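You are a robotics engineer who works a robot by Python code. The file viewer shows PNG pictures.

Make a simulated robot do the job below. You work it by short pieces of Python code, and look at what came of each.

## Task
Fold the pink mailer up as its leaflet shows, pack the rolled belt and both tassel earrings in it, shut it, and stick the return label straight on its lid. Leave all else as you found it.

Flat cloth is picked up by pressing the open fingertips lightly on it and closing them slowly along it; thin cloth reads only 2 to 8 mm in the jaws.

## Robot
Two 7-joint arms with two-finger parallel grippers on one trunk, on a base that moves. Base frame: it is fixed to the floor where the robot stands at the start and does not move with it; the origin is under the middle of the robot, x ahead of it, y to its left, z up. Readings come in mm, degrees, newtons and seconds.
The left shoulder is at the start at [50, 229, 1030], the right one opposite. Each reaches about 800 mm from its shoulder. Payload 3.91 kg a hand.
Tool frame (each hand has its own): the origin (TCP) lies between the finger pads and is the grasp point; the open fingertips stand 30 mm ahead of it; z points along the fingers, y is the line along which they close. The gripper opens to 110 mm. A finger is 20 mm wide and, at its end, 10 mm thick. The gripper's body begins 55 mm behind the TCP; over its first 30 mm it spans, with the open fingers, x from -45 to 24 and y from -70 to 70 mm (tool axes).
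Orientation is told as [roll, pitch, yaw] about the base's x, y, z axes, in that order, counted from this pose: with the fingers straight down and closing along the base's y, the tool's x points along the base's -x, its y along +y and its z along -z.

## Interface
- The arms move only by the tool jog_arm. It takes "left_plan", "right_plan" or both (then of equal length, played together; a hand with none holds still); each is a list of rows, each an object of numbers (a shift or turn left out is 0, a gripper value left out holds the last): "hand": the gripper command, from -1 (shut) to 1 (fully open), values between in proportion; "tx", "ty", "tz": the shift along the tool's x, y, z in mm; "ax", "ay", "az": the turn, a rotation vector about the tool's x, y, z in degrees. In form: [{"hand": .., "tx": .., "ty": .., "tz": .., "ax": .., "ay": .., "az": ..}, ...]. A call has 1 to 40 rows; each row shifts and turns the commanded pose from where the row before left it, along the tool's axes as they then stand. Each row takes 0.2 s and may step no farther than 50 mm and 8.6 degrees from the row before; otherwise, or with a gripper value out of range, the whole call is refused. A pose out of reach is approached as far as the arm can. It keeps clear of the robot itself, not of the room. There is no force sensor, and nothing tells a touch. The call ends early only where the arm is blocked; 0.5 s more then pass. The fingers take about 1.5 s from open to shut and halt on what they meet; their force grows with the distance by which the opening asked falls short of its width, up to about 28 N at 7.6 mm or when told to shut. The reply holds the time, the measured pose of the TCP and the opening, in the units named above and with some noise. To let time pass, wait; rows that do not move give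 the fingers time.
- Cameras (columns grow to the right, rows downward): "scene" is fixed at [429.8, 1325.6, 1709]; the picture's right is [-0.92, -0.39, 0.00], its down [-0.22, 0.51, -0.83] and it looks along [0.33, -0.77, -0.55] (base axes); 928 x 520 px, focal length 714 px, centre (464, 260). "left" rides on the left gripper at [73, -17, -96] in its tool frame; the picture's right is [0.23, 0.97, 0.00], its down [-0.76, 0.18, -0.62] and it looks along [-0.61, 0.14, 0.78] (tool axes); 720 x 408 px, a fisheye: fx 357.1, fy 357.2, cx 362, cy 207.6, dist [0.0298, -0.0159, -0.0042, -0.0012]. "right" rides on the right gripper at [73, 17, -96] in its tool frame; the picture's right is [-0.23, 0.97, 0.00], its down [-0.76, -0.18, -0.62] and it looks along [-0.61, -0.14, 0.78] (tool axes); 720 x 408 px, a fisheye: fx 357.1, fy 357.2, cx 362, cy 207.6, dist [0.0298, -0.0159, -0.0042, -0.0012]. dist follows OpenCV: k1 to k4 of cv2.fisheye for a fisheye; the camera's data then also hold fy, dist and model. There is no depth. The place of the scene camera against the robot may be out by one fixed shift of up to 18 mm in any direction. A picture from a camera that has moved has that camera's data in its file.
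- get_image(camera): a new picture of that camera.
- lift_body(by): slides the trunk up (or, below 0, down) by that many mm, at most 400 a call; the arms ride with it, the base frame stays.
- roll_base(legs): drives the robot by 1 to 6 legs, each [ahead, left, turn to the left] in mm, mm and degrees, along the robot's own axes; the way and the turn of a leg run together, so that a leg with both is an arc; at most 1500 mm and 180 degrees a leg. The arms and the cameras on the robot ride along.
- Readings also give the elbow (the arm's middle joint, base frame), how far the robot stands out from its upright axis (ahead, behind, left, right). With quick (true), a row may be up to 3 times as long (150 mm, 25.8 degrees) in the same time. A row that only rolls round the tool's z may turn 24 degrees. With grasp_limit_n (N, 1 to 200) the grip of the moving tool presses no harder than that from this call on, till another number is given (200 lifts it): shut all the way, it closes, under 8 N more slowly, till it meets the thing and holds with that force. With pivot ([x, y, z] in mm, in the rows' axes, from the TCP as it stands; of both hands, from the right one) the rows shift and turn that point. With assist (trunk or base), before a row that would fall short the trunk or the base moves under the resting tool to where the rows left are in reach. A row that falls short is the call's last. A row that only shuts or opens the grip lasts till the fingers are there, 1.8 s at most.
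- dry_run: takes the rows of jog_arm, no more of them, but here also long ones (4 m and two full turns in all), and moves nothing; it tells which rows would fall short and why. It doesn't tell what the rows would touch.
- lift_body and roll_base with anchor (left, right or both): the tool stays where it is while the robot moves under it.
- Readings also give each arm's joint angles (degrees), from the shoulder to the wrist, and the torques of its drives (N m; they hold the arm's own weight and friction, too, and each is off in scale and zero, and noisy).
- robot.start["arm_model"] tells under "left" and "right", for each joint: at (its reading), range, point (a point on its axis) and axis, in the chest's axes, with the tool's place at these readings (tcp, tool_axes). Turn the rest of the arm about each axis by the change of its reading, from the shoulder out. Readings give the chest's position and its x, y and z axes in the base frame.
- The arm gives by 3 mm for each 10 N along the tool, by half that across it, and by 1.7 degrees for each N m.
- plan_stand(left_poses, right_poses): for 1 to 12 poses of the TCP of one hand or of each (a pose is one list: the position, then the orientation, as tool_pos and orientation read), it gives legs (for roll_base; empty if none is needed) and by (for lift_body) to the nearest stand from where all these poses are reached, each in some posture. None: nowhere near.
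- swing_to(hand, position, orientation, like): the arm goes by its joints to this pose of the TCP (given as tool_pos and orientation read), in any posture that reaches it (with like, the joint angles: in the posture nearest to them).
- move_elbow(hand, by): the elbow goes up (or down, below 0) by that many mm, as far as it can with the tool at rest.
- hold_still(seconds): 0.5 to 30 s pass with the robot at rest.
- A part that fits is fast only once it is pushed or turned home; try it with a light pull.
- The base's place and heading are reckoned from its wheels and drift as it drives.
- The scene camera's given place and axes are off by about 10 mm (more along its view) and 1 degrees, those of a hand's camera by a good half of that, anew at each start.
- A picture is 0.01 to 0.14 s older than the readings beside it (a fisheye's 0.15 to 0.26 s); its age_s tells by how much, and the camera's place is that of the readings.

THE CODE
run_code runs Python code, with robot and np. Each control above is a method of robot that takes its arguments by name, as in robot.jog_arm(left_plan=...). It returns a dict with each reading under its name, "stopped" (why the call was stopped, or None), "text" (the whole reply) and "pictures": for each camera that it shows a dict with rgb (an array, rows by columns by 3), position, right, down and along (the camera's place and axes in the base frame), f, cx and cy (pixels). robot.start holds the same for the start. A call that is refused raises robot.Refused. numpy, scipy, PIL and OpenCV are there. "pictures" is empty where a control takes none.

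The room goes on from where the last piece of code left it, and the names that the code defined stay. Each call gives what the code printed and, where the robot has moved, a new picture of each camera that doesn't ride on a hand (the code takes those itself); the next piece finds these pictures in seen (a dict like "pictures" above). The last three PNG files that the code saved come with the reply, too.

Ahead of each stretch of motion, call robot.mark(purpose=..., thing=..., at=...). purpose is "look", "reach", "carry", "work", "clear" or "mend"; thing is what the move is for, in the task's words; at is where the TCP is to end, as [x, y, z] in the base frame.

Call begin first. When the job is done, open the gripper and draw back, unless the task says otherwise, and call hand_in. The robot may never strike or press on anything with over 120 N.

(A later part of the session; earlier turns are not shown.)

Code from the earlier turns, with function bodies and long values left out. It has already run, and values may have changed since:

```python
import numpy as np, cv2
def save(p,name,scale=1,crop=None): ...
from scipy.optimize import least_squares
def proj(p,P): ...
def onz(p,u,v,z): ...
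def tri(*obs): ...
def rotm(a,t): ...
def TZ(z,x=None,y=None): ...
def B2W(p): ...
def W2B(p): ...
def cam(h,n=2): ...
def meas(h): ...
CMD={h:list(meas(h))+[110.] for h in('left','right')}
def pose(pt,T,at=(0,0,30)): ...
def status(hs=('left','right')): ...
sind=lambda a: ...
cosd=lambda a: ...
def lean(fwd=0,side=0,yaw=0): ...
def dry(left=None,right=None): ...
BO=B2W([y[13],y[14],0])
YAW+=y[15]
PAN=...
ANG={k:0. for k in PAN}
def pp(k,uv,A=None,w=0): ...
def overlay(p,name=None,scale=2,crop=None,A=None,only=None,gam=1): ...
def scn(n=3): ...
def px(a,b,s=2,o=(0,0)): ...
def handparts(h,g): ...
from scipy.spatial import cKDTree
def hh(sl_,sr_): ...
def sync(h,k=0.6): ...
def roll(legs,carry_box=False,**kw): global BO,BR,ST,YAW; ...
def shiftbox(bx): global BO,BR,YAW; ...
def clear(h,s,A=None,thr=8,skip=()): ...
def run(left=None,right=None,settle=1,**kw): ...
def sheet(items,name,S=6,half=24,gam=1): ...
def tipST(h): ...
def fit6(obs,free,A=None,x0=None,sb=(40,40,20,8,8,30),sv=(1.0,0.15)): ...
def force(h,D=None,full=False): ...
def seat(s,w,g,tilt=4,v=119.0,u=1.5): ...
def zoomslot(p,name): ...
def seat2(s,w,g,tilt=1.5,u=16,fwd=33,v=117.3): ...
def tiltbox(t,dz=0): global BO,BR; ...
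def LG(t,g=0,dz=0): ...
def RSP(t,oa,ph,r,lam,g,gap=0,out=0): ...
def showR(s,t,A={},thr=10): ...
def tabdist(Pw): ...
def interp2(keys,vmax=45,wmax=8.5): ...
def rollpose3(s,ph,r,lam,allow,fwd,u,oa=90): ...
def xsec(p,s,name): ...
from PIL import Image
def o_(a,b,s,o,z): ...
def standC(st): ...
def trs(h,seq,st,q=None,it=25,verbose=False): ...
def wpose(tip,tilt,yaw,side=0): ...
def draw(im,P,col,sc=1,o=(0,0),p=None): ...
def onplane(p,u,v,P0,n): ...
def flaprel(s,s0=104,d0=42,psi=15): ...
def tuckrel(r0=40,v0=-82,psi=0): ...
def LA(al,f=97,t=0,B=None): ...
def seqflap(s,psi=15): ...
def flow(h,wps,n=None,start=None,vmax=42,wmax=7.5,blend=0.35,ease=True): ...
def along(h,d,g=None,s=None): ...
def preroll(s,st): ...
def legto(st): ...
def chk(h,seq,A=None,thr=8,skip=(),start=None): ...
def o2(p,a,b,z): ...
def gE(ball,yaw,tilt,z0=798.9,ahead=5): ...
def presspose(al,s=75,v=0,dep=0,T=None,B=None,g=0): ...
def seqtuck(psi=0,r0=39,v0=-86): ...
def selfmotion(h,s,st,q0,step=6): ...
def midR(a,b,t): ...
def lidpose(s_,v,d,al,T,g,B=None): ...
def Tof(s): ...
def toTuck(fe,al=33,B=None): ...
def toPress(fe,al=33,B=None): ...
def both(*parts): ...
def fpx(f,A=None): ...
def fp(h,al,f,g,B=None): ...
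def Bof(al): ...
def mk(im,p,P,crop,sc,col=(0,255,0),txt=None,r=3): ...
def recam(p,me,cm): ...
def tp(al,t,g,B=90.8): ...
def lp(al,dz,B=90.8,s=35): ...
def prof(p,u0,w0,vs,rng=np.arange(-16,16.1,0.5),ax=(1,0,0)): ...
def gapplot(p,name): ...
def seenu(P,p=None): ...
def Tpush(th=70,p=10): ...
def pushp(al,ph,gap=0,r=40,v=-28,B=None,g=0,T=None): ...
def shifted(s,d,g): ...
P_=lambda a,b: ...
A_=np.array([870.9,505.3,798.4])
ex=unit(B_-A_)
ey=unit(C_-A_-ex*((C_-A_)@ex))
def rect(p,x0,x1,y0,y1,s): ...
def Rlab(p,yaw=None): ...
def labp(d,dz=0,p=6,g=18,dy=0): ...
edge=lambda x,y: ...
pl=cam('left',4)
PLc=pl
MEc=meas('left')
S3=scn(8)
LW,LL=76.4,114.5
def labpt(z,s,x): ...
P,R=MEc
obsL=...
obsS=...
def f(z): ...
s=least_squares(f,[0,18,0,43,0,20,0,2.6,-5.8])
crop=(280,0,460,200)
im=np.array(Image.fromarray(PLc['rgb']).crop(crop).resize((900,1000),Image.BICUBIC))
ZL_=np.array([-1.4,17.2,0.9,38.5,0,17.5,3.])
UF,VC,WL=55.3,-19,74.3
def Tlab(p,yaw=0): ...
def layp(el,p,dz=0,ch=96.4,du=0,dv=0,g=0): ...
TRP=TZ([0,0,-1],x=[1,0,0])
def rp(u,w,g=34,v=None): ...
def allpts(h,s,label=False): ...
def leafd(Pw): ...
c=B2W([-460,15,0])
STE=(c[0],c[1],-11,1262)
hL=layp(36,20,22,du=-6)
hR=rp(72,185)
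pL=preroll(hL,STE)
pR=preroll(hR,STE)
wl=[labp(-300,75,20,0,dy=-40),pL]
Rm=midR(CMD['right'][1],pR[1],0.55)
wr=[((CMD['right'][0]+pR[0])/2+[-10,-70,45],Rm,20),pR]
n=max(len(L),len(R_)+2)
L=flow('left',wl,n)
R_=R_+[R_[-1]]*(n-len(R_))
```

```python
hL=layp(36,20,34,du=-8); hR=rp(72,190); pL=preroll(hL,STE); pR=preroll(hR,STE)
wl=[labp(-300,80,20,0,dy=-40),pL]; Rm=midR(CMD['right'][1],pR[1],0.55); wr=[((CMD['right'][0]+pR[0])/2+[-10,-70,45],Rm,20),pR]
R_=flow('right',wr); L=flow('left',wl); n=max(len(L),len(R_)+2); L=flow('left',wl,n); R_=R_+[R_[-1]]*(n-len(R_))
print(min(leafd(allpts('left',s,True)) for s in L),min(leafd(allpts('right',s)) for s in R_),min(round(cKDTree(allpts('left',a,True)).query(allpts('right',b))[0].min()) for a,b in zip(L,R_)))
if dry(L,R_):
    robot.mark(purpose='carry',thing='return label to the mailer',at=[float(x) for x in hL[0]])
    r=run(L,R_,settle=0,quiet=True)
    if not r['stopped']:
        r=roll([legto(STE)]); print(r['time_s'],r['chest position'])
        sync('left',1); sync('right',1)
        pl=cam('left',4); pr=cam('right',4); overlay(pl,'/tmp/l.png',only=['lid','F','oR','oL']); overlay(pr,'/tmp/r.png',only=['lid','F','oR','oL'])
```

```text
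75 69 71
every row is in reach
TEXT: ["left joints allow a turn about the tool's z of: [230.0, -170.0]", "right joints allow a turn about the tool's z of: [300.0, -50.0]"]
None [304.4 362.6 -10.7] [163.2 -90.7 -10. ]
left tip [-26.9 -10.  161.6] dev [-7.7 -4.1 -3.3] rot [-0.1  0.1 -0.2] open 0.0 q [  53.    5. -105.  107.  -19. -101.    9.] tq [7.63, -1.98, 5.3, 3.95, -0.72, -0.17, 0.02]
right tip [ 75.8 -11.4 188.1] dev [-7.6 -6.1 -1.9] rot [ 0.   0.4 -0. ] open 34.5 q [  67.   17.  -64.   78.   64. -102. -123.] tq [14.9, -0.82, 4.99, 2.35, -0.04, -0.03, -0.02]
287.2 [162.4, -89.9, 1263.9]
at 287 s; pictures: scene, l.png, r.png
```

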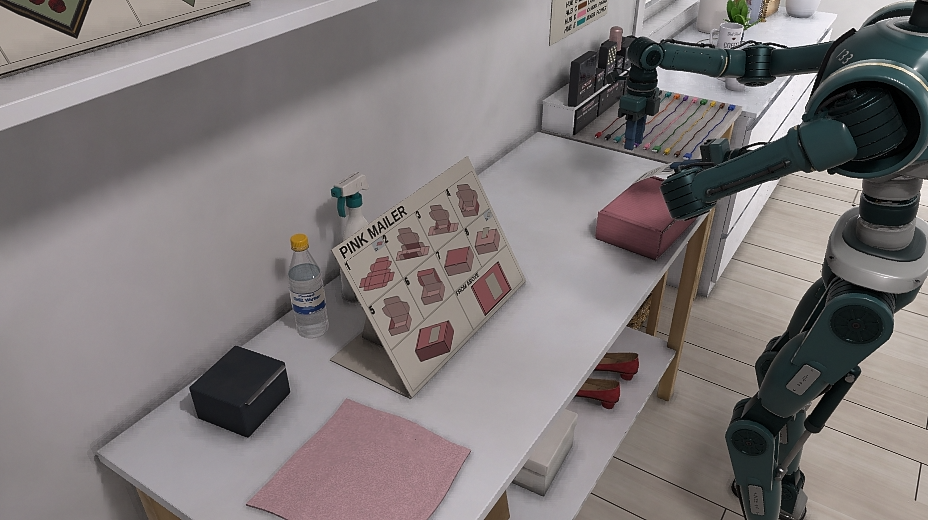

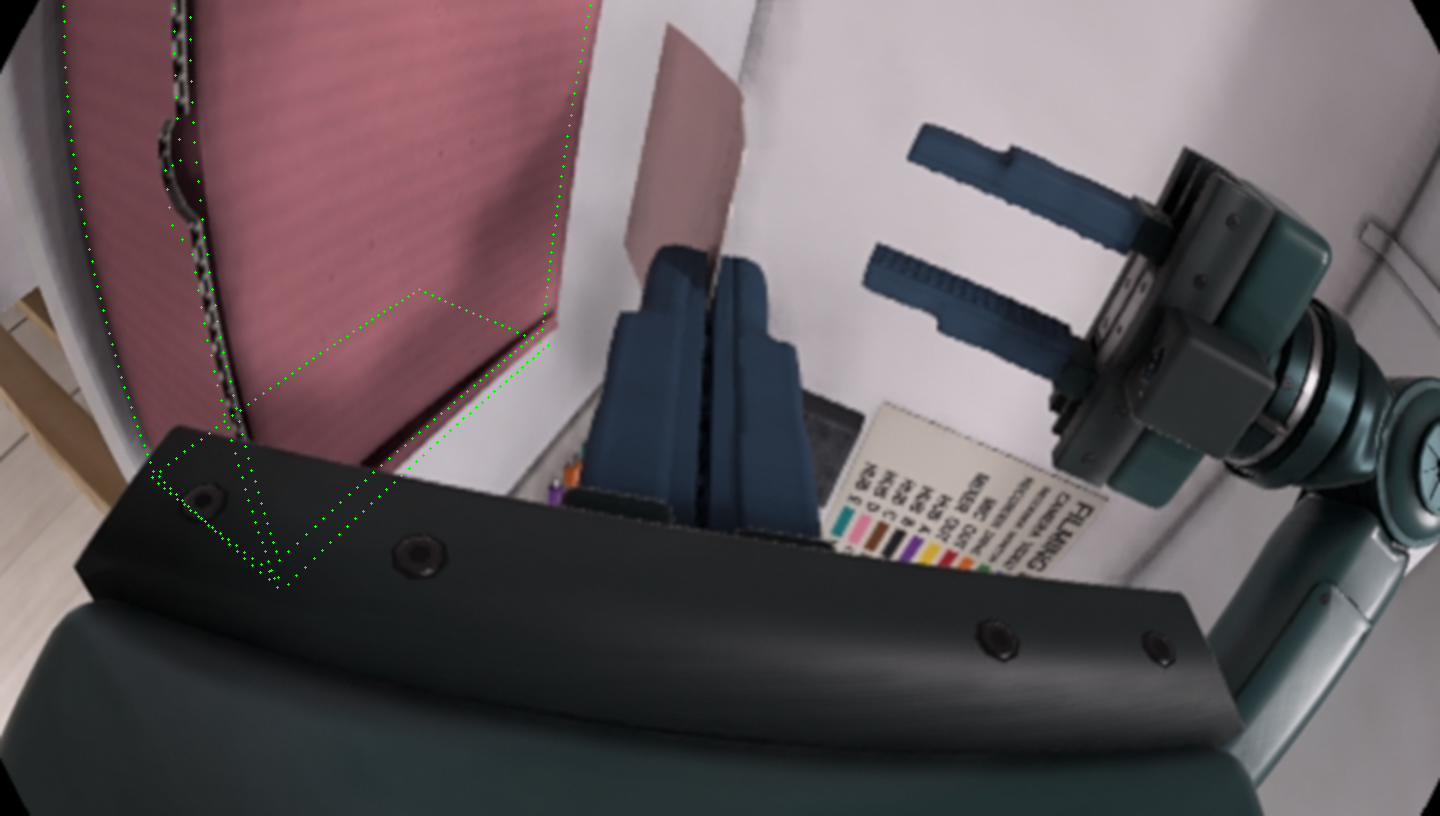

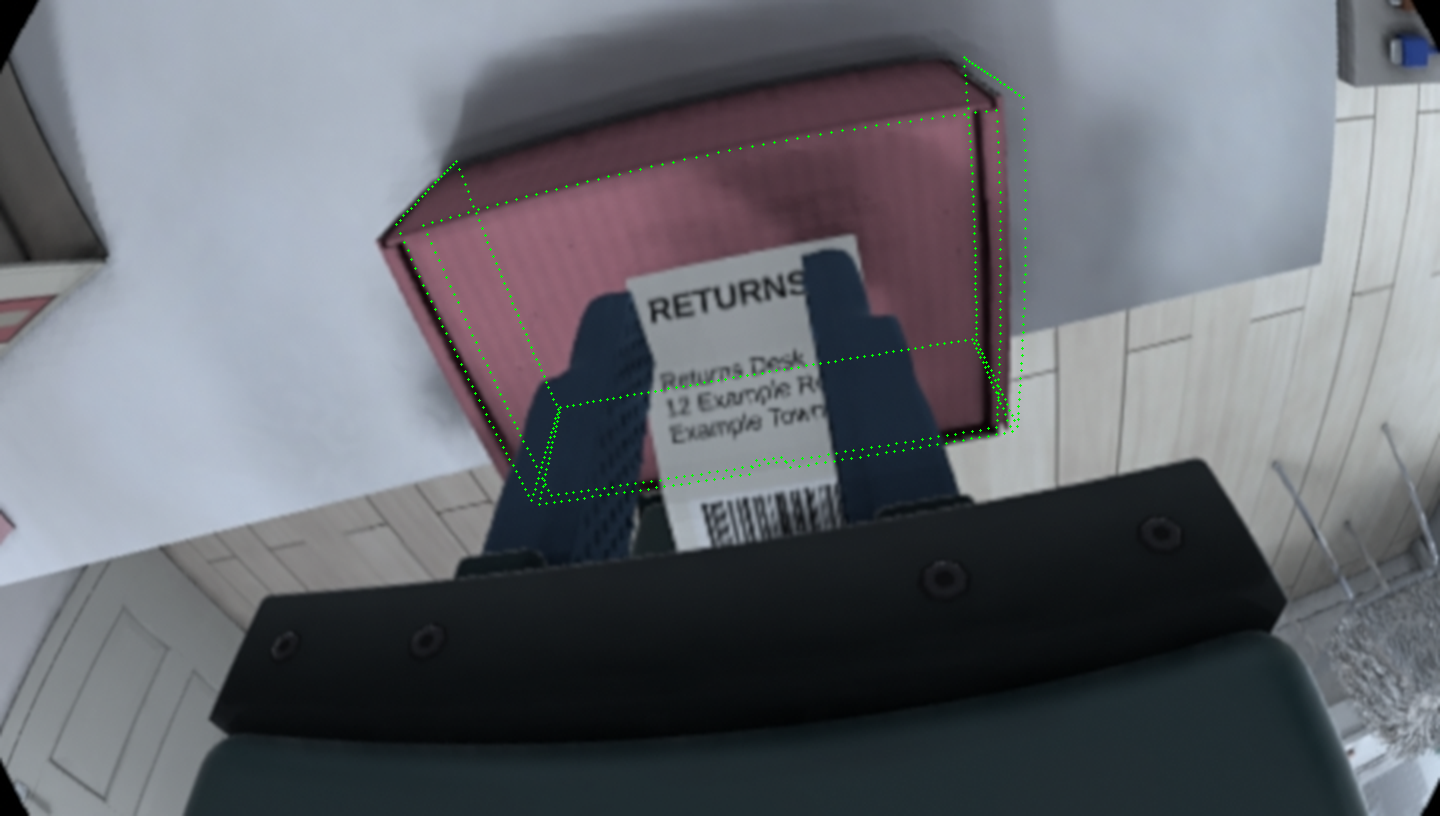

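```python
import inspect
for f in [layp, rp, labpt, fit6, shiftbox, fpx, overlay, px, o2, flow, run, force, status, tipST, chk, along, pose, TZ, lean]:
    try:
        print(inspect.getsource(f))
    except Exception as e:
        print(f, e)
print(BO, YAW, ANG, ZL_)
```

```text
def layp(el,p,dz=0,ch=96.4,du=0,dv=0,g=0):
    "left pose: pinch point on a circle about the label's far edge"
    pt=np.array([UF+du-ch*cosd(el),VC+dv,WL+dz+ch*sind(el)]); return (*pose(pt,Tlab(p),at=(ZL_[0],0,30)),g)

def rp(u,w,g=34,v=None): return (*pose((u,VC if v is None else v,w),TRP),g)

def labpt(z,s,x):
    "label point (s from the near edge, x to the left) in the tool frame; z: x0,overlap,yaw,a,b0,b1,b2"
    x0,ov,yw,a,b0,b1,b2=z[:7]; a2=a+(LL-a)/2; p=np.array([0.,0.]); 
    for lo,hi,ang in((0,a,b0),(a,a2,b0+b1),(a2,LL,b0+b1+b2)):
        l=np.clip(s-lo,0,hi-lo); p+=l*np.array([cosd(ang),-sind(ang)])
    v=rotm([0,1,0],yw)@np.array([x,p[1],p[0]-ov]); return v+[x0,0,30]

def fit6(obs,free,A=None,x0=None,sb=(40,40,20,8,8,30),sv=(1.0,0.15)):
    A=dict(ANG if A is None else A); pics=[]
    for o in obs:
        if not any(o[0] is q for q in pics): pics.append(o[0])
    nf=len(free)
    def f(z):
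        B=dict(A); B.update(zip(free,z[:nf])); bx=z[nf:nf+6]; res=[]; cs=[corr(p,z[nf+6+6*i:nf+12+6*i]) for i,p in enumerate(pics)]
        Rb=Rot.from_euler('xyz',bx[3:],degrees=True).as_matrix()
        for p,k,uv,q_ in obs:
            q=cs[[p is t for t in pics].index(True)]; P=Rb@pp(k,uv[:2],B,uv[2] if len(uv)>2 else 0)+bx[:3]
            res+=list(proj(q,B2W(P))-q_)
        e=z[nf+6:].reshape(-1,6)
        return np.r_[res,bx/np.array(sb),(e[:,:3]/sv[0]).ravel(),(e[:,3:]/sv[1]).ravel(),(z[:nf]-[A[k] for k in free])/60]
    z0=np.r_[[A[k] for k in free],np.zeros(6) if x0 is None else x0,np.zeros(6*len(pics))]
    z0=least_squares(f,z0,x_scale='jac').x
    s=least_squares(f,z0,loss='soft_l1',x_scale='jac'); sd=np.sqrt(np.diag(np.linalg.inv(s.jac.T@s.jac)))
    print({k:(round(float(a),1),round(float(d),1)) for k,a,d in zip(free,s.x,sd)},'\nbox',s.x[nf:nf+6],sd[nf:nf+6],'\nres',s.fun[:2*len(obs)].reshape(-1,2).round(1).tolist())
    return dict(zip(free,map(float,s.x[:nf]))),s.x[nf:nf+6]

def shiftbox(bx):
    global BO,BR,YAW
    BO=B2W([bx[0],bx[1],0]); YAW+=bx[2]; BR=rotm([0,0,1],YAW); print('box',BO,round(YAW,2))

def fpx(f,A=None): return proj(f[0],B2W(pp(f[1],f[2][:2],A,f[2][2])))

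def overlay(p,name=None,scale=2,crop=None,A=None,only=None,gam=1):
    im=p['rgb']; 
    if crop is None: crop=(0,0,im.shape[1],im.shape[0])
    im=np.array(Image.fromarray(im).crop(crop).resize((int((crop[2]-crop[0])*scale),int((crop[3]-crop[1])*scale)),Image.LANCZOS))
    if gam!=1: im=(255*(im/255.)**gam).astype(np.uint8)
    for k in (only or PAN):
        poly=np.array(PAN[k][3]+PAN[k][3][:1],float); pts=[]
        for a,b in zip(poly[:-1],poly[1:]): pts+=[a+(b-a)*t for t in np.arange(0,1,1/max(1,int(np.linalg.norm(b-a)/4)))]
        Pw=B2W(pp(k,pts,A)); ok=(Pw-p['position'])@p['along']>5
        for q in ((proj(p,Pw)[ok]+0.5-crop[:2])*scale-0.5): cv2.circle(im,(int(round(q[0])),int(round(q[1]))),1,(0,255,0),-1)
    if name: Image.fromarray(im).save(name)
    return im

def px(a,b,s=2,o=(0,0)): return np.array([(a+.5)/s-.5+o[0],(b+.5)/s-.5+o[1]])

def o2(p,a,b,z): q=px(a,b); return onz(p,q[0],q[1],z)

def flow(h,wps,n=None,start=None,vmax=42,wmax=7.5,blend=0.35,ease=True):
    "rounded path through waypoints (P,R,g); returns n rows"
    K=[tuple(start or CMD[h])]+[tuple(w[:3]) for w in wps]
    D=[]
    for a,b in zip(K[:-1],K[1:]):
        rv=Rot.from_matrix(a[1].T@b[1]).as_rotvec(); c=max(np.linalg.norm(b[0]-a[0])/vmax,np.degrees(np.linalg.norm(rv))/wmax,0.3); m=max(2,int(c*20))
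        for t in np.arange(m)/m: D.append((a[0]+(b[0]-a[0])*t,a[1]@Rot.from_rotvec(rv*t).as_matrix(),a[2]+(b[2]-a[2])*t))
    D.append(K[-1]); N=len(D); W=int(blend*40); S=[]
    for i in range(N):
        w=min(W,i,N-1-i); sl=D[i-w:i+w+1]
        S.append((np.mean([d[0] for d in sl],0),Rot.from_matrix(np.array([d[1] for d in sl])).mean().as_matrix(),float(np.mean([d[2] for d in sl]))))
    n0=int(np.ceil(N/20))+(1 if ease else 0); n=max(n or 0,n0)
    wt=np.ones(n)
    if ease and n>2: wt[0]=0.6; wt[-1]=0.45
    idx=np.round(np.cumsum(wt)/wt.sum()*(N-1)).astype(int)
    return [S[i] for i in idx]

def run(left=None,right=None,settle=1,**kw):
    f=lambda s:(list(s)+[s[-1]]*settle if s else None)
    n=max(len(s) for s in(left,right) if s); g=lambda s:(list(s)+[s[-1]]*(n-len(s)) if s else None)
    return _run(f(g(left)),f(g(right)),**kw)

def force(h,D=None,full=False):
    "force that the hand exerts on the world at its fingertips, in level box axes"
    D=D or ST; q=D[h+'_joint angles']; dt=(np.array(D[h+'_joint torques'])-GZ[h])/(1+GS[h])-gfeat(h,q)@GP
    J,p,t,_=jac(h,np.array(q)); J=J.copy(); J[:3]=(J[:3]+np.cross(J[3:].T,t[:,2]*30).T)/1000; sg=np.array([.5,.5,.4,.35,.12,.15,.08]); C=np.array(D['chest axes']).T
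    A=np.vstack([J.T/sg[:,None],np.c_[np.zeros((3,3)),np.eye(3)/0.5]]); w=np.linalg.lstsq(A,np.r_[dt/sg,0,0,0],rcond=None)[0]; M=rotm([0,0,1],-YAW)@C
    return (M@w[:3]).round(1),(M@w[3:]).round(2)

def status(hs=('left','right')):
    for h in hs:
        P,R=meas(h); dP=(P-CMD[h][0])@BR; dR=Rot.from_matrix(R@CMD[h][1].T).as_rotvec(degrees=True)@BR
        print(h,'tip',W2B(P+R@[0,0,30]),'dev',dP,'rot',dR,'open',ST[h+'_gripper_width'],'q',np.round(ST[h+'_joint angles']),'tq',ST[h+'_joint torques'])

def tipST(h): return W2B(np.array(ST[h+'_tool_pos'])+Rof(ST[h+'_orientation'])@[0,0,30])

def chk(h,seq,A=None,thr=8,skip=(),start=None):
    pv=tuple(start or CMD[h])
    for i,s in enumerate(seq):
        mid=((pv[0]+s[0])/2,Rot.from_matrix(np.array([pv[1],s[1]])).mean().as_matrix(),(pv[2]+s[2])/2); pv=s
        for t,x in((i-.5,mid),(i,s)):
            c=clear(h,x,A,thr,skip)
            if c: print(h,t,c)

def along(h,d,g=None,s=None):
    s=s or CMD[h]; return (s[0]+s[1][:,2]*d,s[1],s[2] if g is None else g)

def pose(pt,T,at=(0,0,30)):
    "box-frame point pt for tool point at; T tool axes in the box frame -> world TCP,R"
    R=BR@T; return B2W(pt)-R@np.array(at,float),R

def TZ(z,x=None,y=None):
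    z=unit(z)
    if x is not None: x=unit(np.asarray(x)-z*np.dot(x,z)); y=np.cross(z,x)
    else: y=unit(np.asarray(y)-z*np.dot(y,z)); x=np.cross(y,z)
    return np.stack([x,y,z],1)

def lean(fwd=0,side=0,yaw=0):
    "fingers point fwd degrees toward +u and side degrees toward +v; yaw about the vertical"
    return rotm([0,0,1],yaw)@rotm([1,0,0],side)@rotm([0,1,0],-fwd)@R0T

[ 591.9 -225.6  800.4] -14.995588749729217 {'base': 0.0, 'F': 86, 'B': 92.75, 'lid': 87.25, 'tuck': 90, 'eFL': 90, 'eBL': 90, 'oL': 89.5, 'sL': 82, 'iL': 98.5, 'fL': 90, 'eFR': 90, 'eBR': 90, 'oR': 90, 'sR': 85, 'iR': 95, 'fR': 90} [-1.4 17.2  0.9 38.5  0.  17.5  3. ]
at 287 s; pictures: none, as the robot has not moved
```

```python
pl=cam('left','l.png'); pr=cam('right','r.png')
save(pl,'l.png',2); save(pr,'r.png',2)
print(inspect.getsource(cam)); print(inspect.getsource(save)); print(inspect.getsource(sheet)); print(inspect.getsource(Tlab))
for k,v in PAN.items(): print(k,v)
status()
```

```text
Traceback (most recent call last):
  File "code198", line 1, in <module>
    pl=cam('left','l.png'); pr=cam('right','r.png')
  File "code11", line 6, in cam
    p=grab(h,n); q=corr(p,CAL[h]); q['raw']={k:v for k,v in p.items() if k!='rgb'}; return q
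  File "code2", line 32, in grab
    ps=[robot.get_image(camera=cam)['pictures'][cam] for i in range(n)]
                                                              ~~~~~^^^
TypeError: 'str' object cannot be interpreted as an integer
at 287 s; pictures: none, as the robot has not moved
```

```python
pl=cam('left',4); pr=cam('right',4)
save(pl,'l.png',2); save(pr,'r.png',2)
for k,v in PAN.items(): print(k,v)
status()
```

```text
base (None, None, None, [(-76.3, -120.1), (-76.3, 120.1), (76.3, 120.1), (76.3, -120.1)])
F ('base', (-76.3, 0), (0, 1), [(-76.3, -117.3), (-149.0, -117.3), (-149.0, -10), (-141.0, -6), (-141.0, 6), (-149.0, 10), (-149.0, 117.3), (-76.3, 117.3)])
B ('base', (76.3, 0), (0, -1), [(76.3, -117.3), (149.0, -117.3), (149.0, 117.3), (76.3, 117.3)])
lid ('B', (149.0, 0), (0, -1), [(149.0, -109.3), (298.4, -109.3), (298.4, 109.3), (149.0, 109.3)])
tuck ('lid', (298.4, 0), (0, -1), [(298.4, -104.5), (345, -104), (358, -98), (364.0, -85), (364.0, 85), (358, 98), (345, 104), (298.4, 104.5)])
eFL ('F', (0, 117.3), (1, 0), [(-79.3, 117.3), (-79.3, 186), (-82, 189.4), (-130, 189.4), (-143, 166), (-147.5, 117.3)])
eBL ('B', (0, 117.3), (1, 0), [(79.3, 117.3), (79.3, 186), (82, 189.4), (130, 189.4), (143, 166), (147.5, 117.3)])
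oL ('base', (0, 120.1), (1, 0), [(-77, 120.1), (-77, 193.2), (77, 193.2), (77, 120.1)])
sL ('oL', (0, 193.2), (1, 0), [(-73, 193.2), (-73, 199.6), (73, 199.6), (73, 193.2)])
iL ('sL', (0, 199.6), (1, 0), [(-73, 199.6), (-70.5, 271.2), (-54, 271.2), (-52, 274), (-28, 274), (-26, 271.2), (26, 271.2), (28, 274), (52, 274), (54, 271.2), (70.5, 271.2), (73, 199.6)])
fL ('lid', (0, 109.3), (1, 0), [(151, 109.3), (153, 119), (158, 130), (166, 140), (178, 151), (195, 163), (214, 173.3), (267, 173.3), (292, 109.3)])
eFR ('F', (0, -117.3), (-1, 0), [(-79.3, -117.3), (-79.3, -186), (-82, -189.4), (-130, -189.4), (-143, -166), (-147.5, -117.3)])
eBR ('B', (0, -117.3), (-1, 0), [(79.3, -117.3), (79.3, -186), (82, -189.4), (130, -189.4), (143, -166), (147.5, -117.3)])
oR ('base', (0, -120.1), (-1, 0), [(-77, -120.1), (-77, -193.2), (77, -193.2), (77, -120.1)])
sR ('oR', (0, -193.2), (-1, 0), [(-73, -193.2), (-73, -199.6), (73, -199.6), (73, -193.2)])
iR ('sR', (0, -199.6), (-1, 0), [(-73, -199.6), (-70.5, -271.2), (-54, -271.2), (-52, -274), (-28, -274), (-26, -271.2), (26, -271.2), (28, -274), (52, -274), (54, -271.2), (70.5, -271.2), (73, -199.6)])
fR ('lid', (0, -109.3), (-1, 0), [(151, -109.3), (153, -119), (158, -130), (166, -140), (178, -151), (195, -163), (214, -173.3), (267, -173.3), (292, -109.3)])
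left tip [-26.9 -10.  161.6] dev [ 0.5  0.7 -0.8] rot [-0. -0.  0.] open 0.0 q [  53.    5. -105.  107.  -19. -101.    9.] tq [7.63, -1.98, 5.3, 3.95, -0.72, -0.17, 0.02]
right tip [ 75.8 -11.4 188.1] dev [ 0.2 -0.1 -0.4] rot [0. 0. 0.] open 34.5 q [  67.   17.  -64.   78.   64. -102. -123.] tq [14.9, -0.82, 4.99, 2.35, -0.04, -0.03, -0.02]
at 287 s; pictures: l.png, r.png
```

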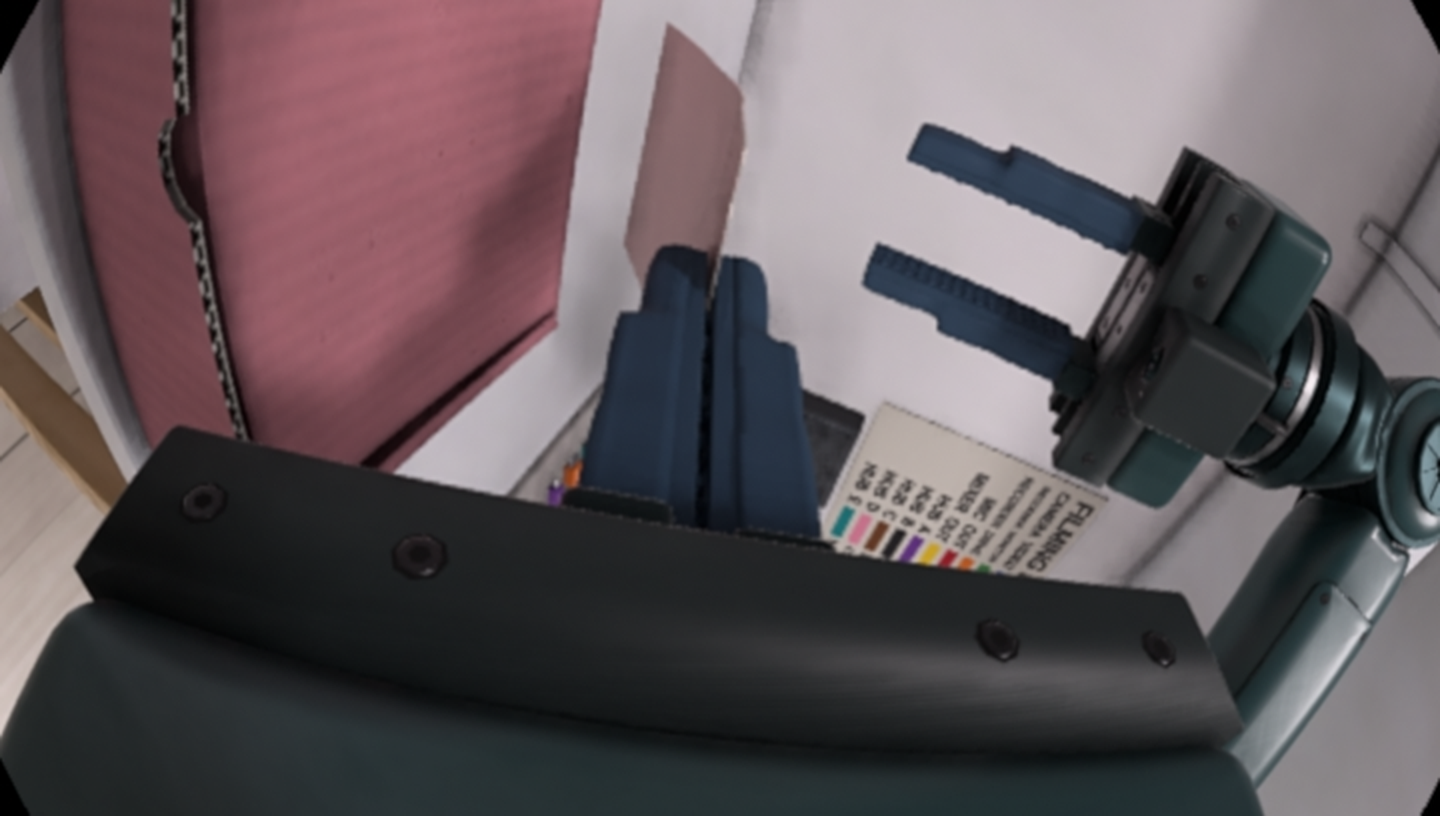

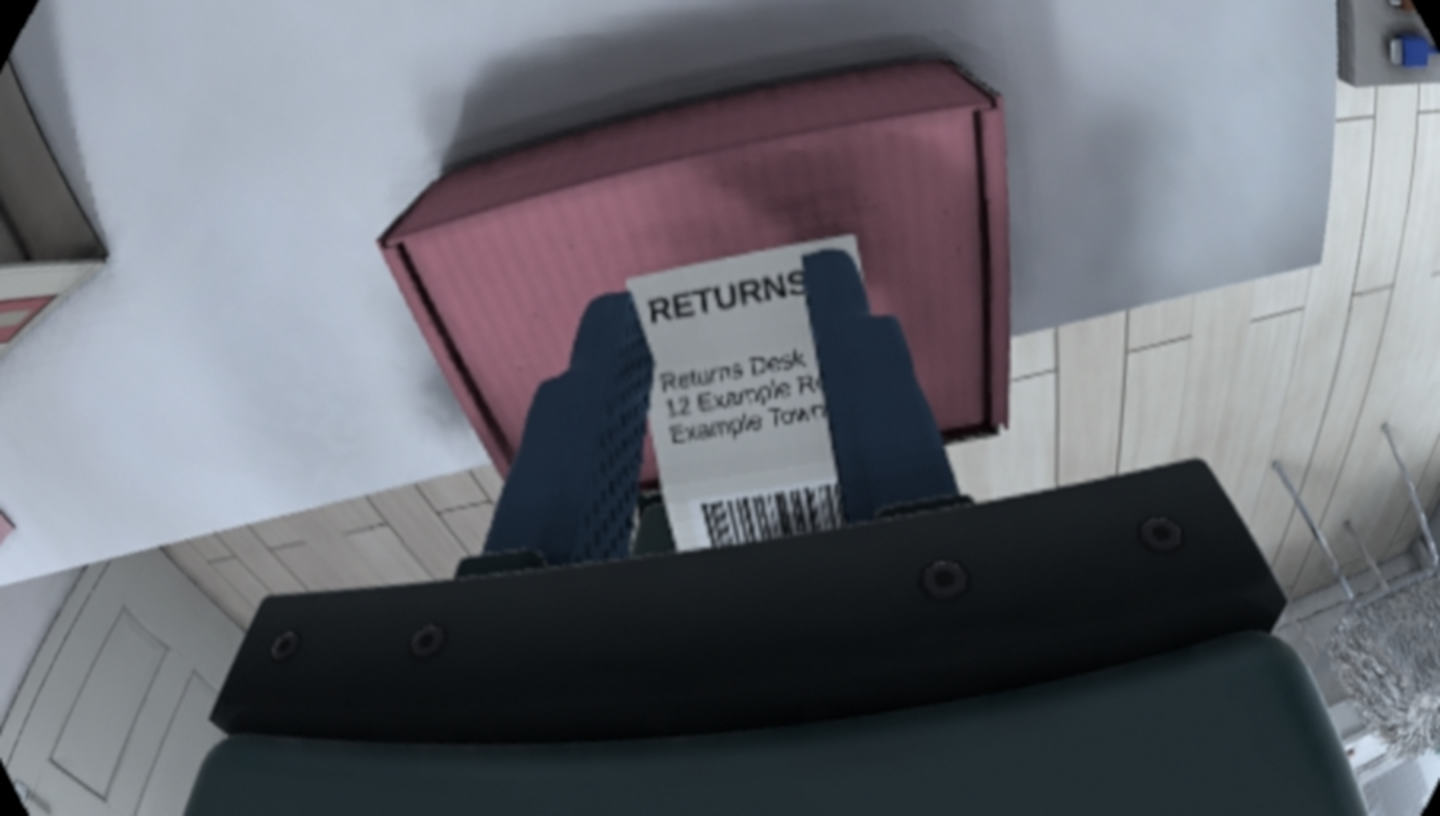

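```python
items=[(pr,px(378,240)),(pr,px(1000,97)),(pr,px(1008,428)),(pr,px(945,60)),(pr,px(440,176)),(pl,px(557,325)),(pr,px(627,278)),(pr,px(855,235)),(pl,px(668,22)),(pl,px(625,243))]
sheet(items,'s.png',S=9,half=16,gam=0.8)
print([i[1] for i in items])
```

```text
[array([188.8, 119.8]), array([499.8,  48.2]), array([503.8, 213.8]), array([472.2,  29.8]), array([219.8,  87.8]), array([278.2, 162.2]), array([313.2, 138.8]), array([427.2, 117.2]), array([333.8,  10.8]), array([312.2, 121.2])]
at 287 s; pictures: s.png
```

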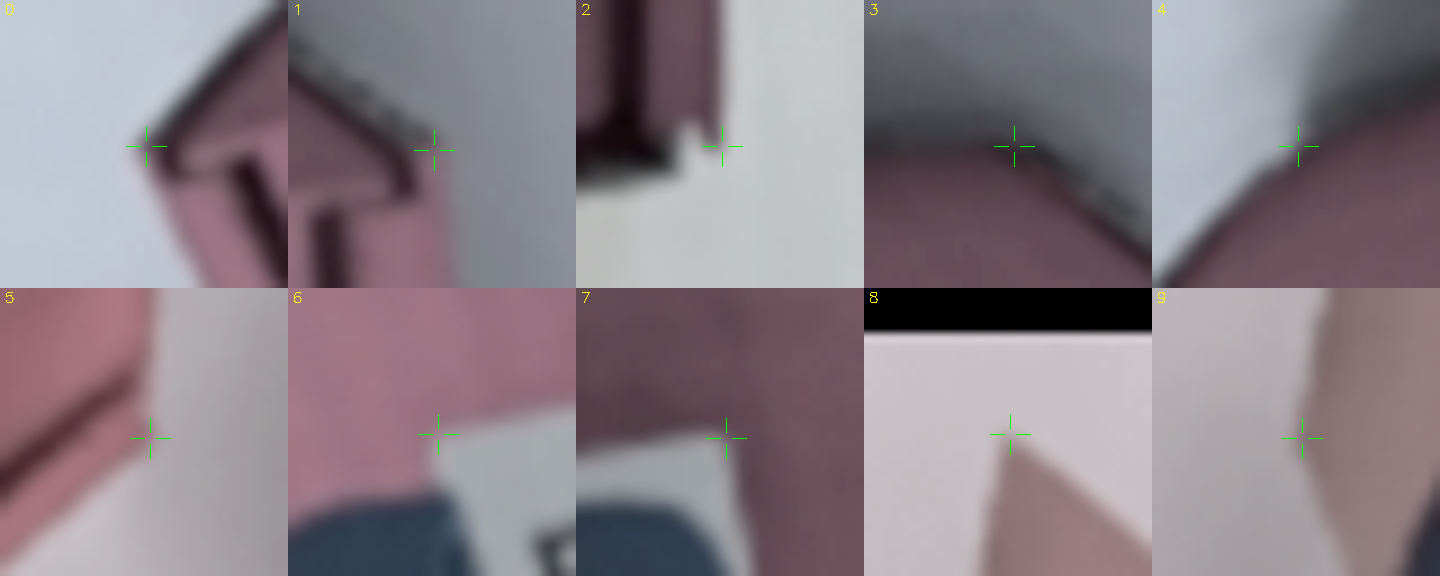

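```python
obs=[(pr,'oL',(77,194,-2),np.array([188.0,119.5])),(pr,'oR',(77,-194,-2),np.array([500.5,47.5])),(pr,'oR',(-77,-194,-2),np.array([503.5,214.5])),(pl,'oR',(77,-194,-2),np.array([278.5,163.0]))]
for o in obs: print(pp(o[1],o[2][:2],None,o[2][2]), fpx(o[:3]), o[3])
a,bx=fit6(obs,[],sb=(40,40,1.5,0.3,0.3,30))
# direct back-projection
for p,q in ((pr,(188.0,119.5)),(pr,(500.5,47.5)),(pr,(503.5,214.5)),(pl,(278.5,163.0))):
    print(W2B(onz(p,q[0],q[1],BO[2]+74.3)))
FL=tri([(pr,np.array([312.8,138.8])),(pl,np.array([333.5,10.8]))]) if False else None
```

```text
[ 77.  121.9  73.1] [195.1 112.7] [188.  119.5]
[  77.  -121.3   73.1] [514.2  48.5] [500.5  47.5]
[ -77.  -121.3   73.1] [510.5 212.8] [503.5 214.5]
[  77.  -121.3   73.1] [274.2 174.4] [278.5 163. ]
{} 
box [-0.7  8.8  0.2 -0.2  0.1  1.2] [1.4 1.3 1.1 0.4 0.3 0.3] 
res [[-1.1, 0.1], [0.3, 0.4], [0.2, -1.1], [-0.4, 0.1]]
[ 73.8 129.9  74.3]
[  79.1 -110.4   74.3]
[ -76.5 -113.9   74.3]
[  80.2 -110.5   74.3]
at 287 s; pictures: none, as the robot has not moved
```

```python
shiftbox([-0.7,8.8,1.2])
from scipy.ndimage import map_coordinates, gaussian_filter1d
def edge3(p,A,B,nrm,rng=6,n=20,ch=None,sign=0,plane=None,dark=False):
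    "find the edge near box-frame segment A-B, searching along nrm (box frame); returns offsets"
    im=p['rgb'].astype(float); G=im.mean(2) if ch is None else im@np.array(ch); out=[]
    for t in np.linspace(0,1,n):
        P=np.array(A,float)*(1-t)+np.array(B,float)*t; s=np.arange(-rng,rng+.01,0.1); q=proj(p,B2W(P+s[:,None]*np.array(nrm,float)))
        v=map_coordinates(G,[q[:,1],q[:,0]],order=3); v=gaussian_filter1d(v,4); d=-v if dark else np.gradient(v); d=d if dark else (np.abs(d) if sign==0 else d*sign)
        out.append(P+s[np.argmax(d)]*np.array(nrm,float))
    return np.array(out)
def lf(E,i,j):
    k=np.polyfit(E[:,i],E[:,j],1); r=E[:,j]-np.polyval(k,E[:,i]); ok=np.abs(r)<max(0.5,2*np.median(np.abs(r))); k=np.polyfit(E[ok,i],E[ok,j],1); return round(np.degrees(np.arctan(k[0])),2),round(k[1],1),round(float(np.std(E[ok,j]-np.polyval(k,E[ok,i]))),2),int(ok.sum())
print('R outer (pr)',lf(edge3(pr,(70,-121.3,73.5),(-70,-121.3,73.5),(0,1,0),ch=(0,1,0),sign=-1),0,1))
print('L outer (pr)',lf(edge3(pr,(70,121.9,73.5),(-60,121.9,73.5),(0,1,0),ch=(0,1,0),sign=1),0,1))
print('R slot (pr)',lf(edge3(pr,(65,-112,74),(-65,-112,74),(0,1,0),dark=True),0,1))
print('L slot (pr)',lf(edge3(pr,(65,112,74),(-60,112,74),(0,1,0),dark=True),0,1))
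print('hinge (pr)',lf(edge3(pr,(73,-100,74),(73,100,74),(1,0,0),sign=-1),1,0))
print('hinge (pl)',lf(edge3(pl,(73,-100,74),(73,30,74),(1,0,0),ch=(0,1,0),sign=1,rng=10),1,0))
print('R outer (pl)',lf(edge3(pl,(65,-121.3,73.5),(-10,-121.3,73.5),(0,1,0),ch=(0,1,0),sign=-1,rng=10),0,1))
FL,e1=tri((pr,312.8,138.8),(pl,333.5,10.8)); FR,e2=tri((pr,427.4,116.6),(pl,311.8,121.8))
print(W2B(FL),e1,W2B(FR),e2, 'far edge yaw',np.degrees(np.arctan2(-(W2B(FL)-W2B(FR))[0],(W2B(FL)-W2B(FR))[1])), np.linalg.norm(FL-FR))
P,R=CMD['left'][:2]
for x in (LW/2,-LW/2): print(W2B(P+R@labpt(ZL_,LL,x)), W2B(P+R@labpt(ZL_,0,x)))
overlay(pr,'r.png',2,only=['lid','oL','oR','B']); overlay(pl,'l.png',2,only=['lid','oL','oR','F'])
```

```text
box [ 593.5 -216.9  800.4] -13.8
R outer (pr) (np.float64(-0.19), np.float64(-121.4), 0.16, 20)
L outer (pr) (np.float64(-0.06), np.float64(120.9), 0.17, 19)
R slot (pr) (np.float64(-0.16), np.float64(-110.9), 0.21, 20)
L slot (pr) (np.float64(0.61), np.float64(110.4), 0.15, 17)
hinge (pr) (np.float64(-0.08), np.float64(74.5), 0.12, 20)
hinge (pl) (np.float64(-2.31), np.float64(73.9), 1.88, 16)
R outer (pl) (np.float64(-0.24), np.float64(-121.3), 0.2, 20)
[ 50.8  17.9 110.1] [0.6, 0.6] [ 50.6 -57.4 110.5] [0.7, 0.7] far edge yaw -0.16007806119279394 75.28953594112033
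[ 52.1  17.2 107. ] [-43.   18.  168.2]
[ 51.6 -59.2 107.2] [-43.6 -58.4 168.3]
at 287 s; pictures: r.png, l.png
```

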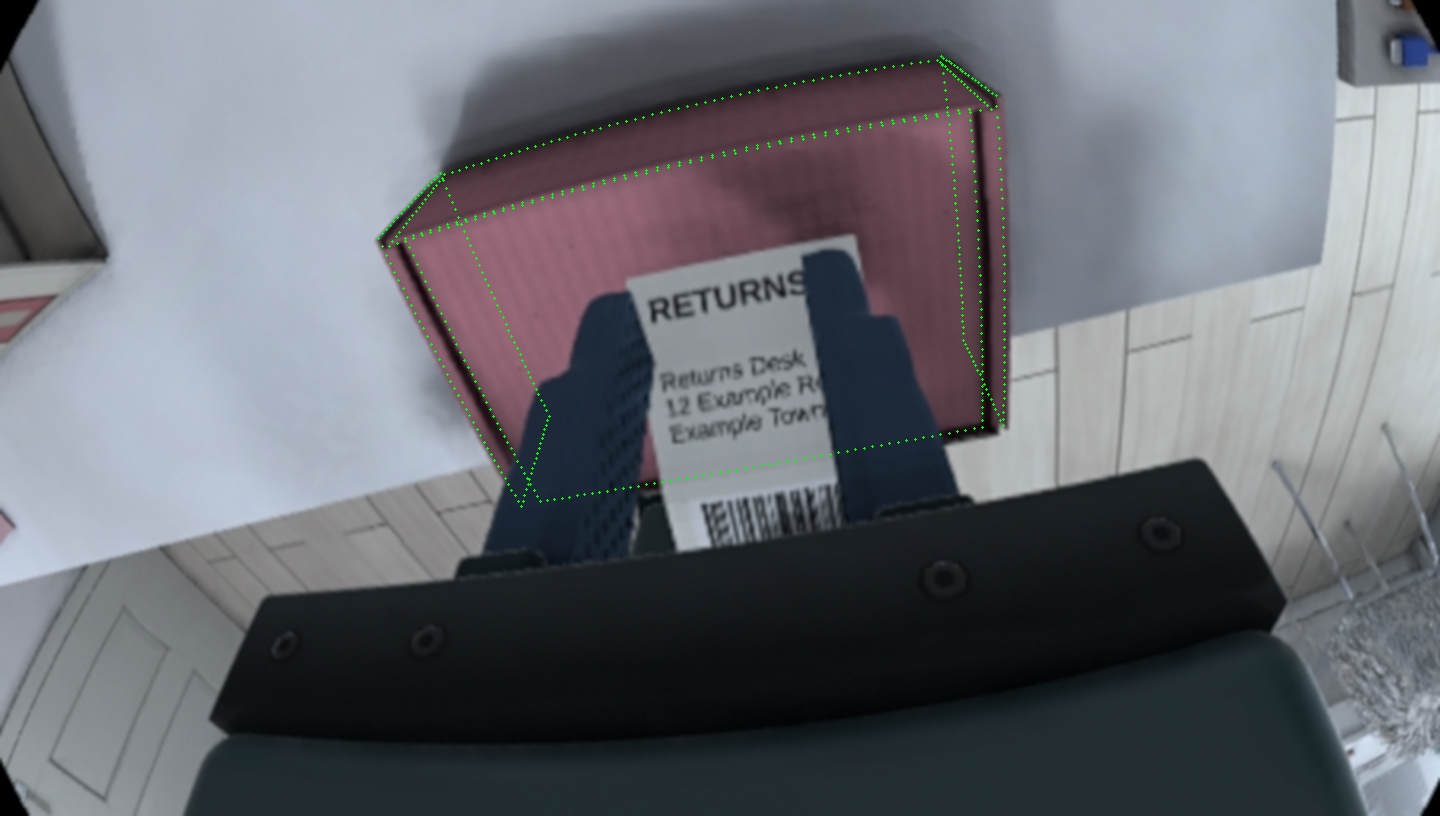

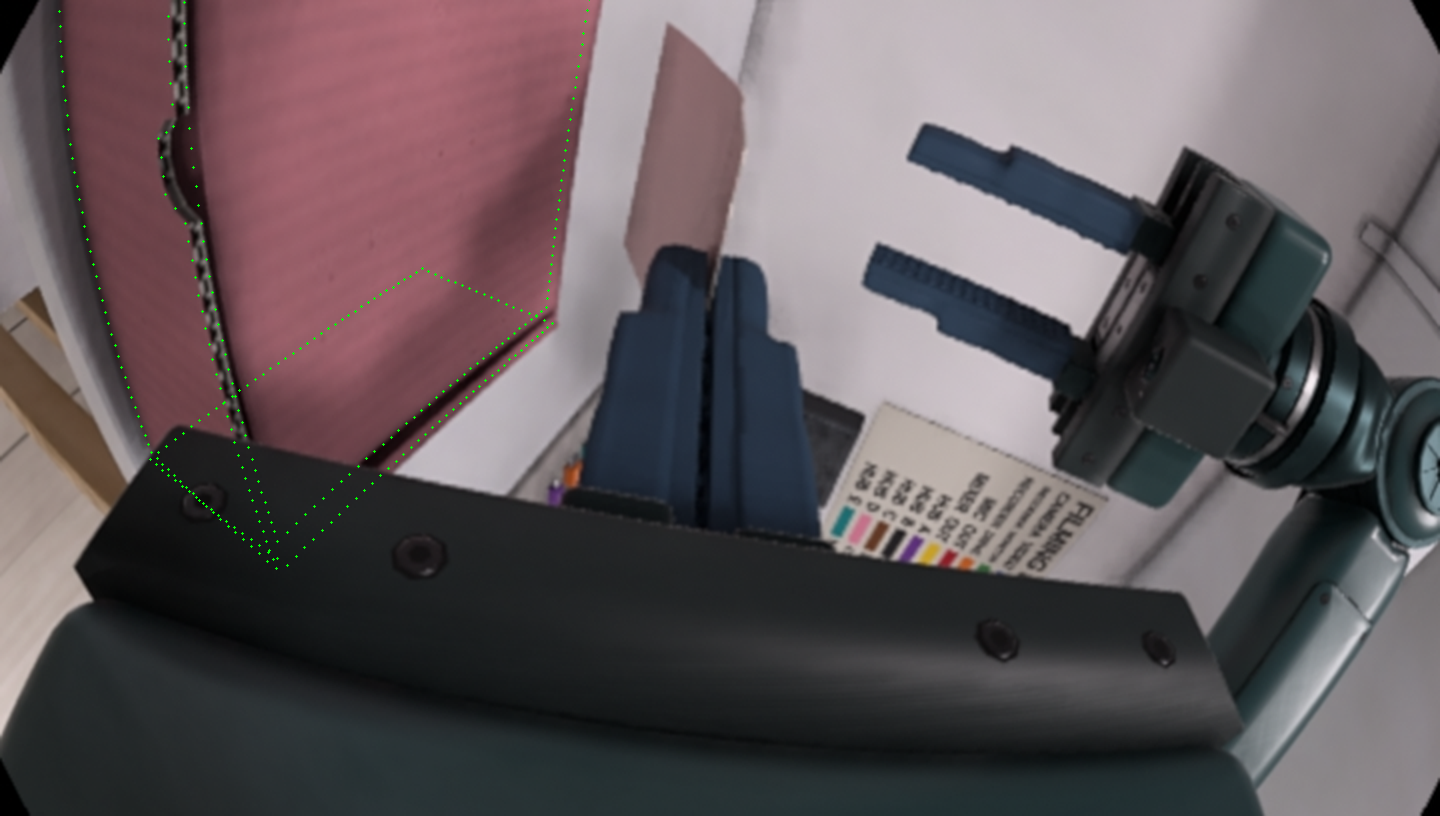

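```python
Lw=flow('left',[layp(36,20,dz=10)],vmax=20)+[layp(35.5,20,dz=3),layp(34,20,dz=0.5),layp(30,20),layp(25,20.5),layp(20,21),layp(15,21.5),layp(11,22),layp(8,22)]
n=len(Lw)
Rw=flow('right',[rp(45,150),rp(38,112)],n=n)
print(n,len(Rw))
for a,b in zip(Lw,Rw):
    print(W2B(a[0]+a[1]@[0,0,30]),W2B(b[0]+b[1]@[0,0,30]),round(hh(a,b)) if np.isscalar(hh(a,b)) else hh(a,b))
chk('left',Lw,thr=8); chk('right',Rw,thr=8)
print(dry(Lw,Rw))
```

```text
11 11
[-25.8 -18.5 156.2] [ 73.1 -21.4 185.1] 88
[-23.7 -17.9 146. ] [ 66.4 -20.8 176.7] 80
[-22.7 -17.6 141. ] [ 61.1 -20.4 170. ] 73
[-23.2 -17.6 133.3] [ 56.4 -20.  163. ] 69
[-24.6 -17.6 128.7] [ 52.2 -19.7 155.8] 66
[-28.2 -17.6 122.5] [ 48.4 -19.4 148.4] 65
[-32.  -17.6 115. ] [ 45.2 -19.2 140.7] 66
[-35.3 -17.6 107.3] [ 42. -19. 133.] 66
[-37.8 -17.6  99.2] [ 40.3 -19.  124.7] 67
[-39.3 -17.6  92.7] [ 38.8 -19.  116.2] 66
[-40.1 -17.6  87.7] [ 38. -19. 112.] 66
left 10 f-/lid 6
every row is in reach
True
at 287 s; pictures: scene
```

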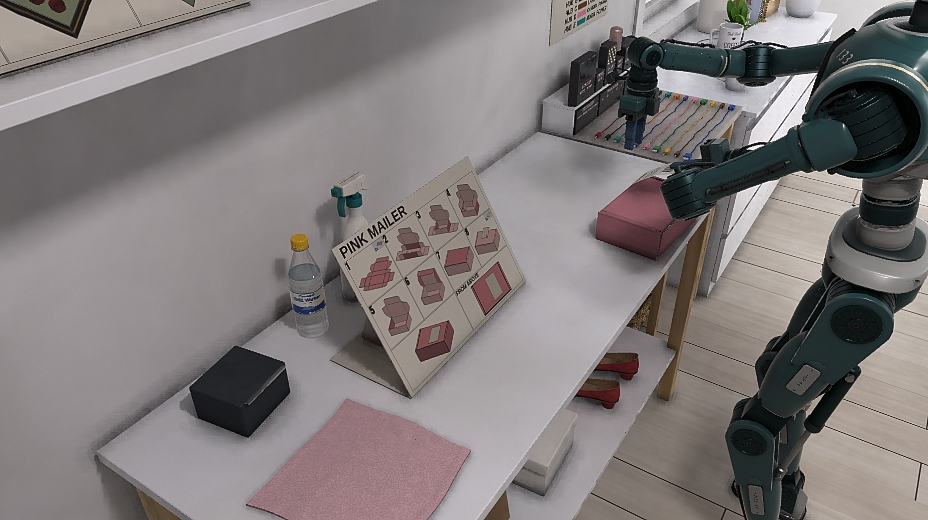

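```python
ps=scn(12)
save(ps,'lf.png',7,(400,200,530,370))
import os; print([f for f in os.listdir('.') if f.endswith('.png')])
```

```text
['o3.png', 'r.png', 'leaf.png', 'l2.png', 'x3.png', 'a.png', '2r.png', 'c.png', 's.png', 's2.png', 's1.png', 'o1.png', 'd.png', 'l0.png', 'l.png', 'z.png', 'x2.png', '1r.png', 'sh.png', 'lf.png', '1l.png', 'o2.png', 'x.png', 'f.png', '2l.png', 'b.png']
at 287 s; pictures: lf.png
```

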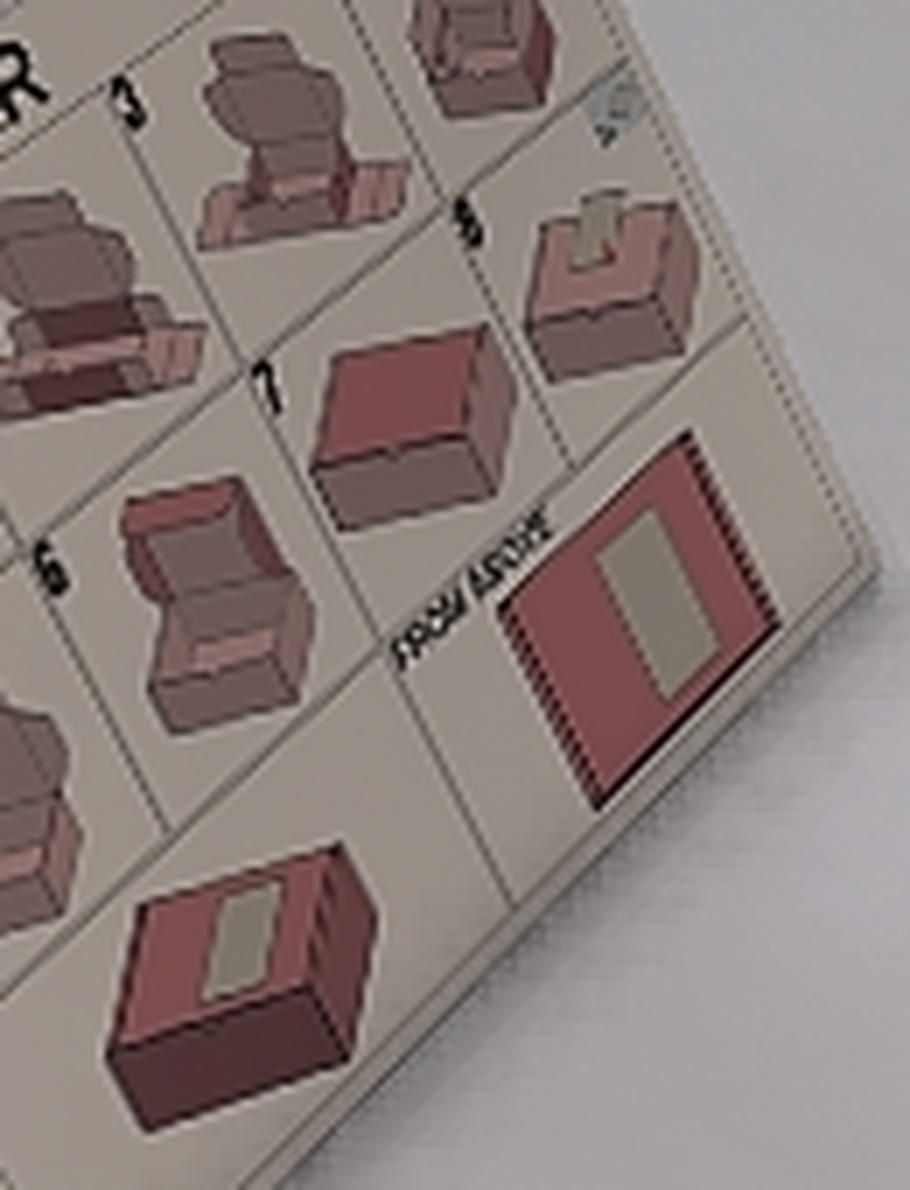

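```python
robot.mark(purpose='carry',thing='return label',at=[float(x) for x in Lw[-1][0]])
run(Lw,Rw,settle=2)
status(); print(force('left'),force('right'))
pl=cam('left',3); pr=cam('right',3)
save(pl,'l.png',2); save(pr,'r.png',2)
```

```text
TEXT: ["left joints allow a turn about the tool's z of: [230.0, -160.0]", "right joints allow a turn about the tool's z of: [310.0, -60.0]"]
t 290.4
left tip [-38.6 -18.9  88.5] dev [ 1.6 -1.4  0.8] rot [0.2 0.1 0.1] open 0.0 q [  47.    4. -110.   98.  -23.  -96.   15.] tq [6.45, -2.54, 4.62, 4.43, -0.68, -0.36, 0.01]
right tip [ 40.  -19.5 111.1] dev [ 2.2 -0.6 -0.9] rot [ 0.   0.5 -0.3] open 34.5 q [  58.   19.  -68.   83.   59.  -96. -119.] tq [13.54, -0.39, 5.19, 2.88, 0.01, -0.01, -0.03]
left tip [-38.6 -18.9  88.5] dev [ 1.6 -1.4  0.8] rot [0.2 0.1 0.1] open 0.0 q [  47.    4. -110.   98.  -23.  -96.   15.] tq [6.45, -2.54, 4.62, 4.43, -0.68, -0.36, 0.01]
right tip [ 40.  -19.5 111.1] dev [ 2.2 -0.6 -0.9] rot [ 0.   0.5 -0.3] open 34.5 q [  58.   19.  -68.   83.   59.  -96. -119.] tq [13.54, -0.39, 5.19, 2.88, 0.01, -0.01, -0.03]
(array([-0.7,  1.6,  0.5]), array([-0.1, -0. , -0.2])) (array([-0.1, -0.7,  0.9]), array([ 0.1, -0.1,  0. ]))
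at 290 s; pictures: scene, l.png, r.png
```

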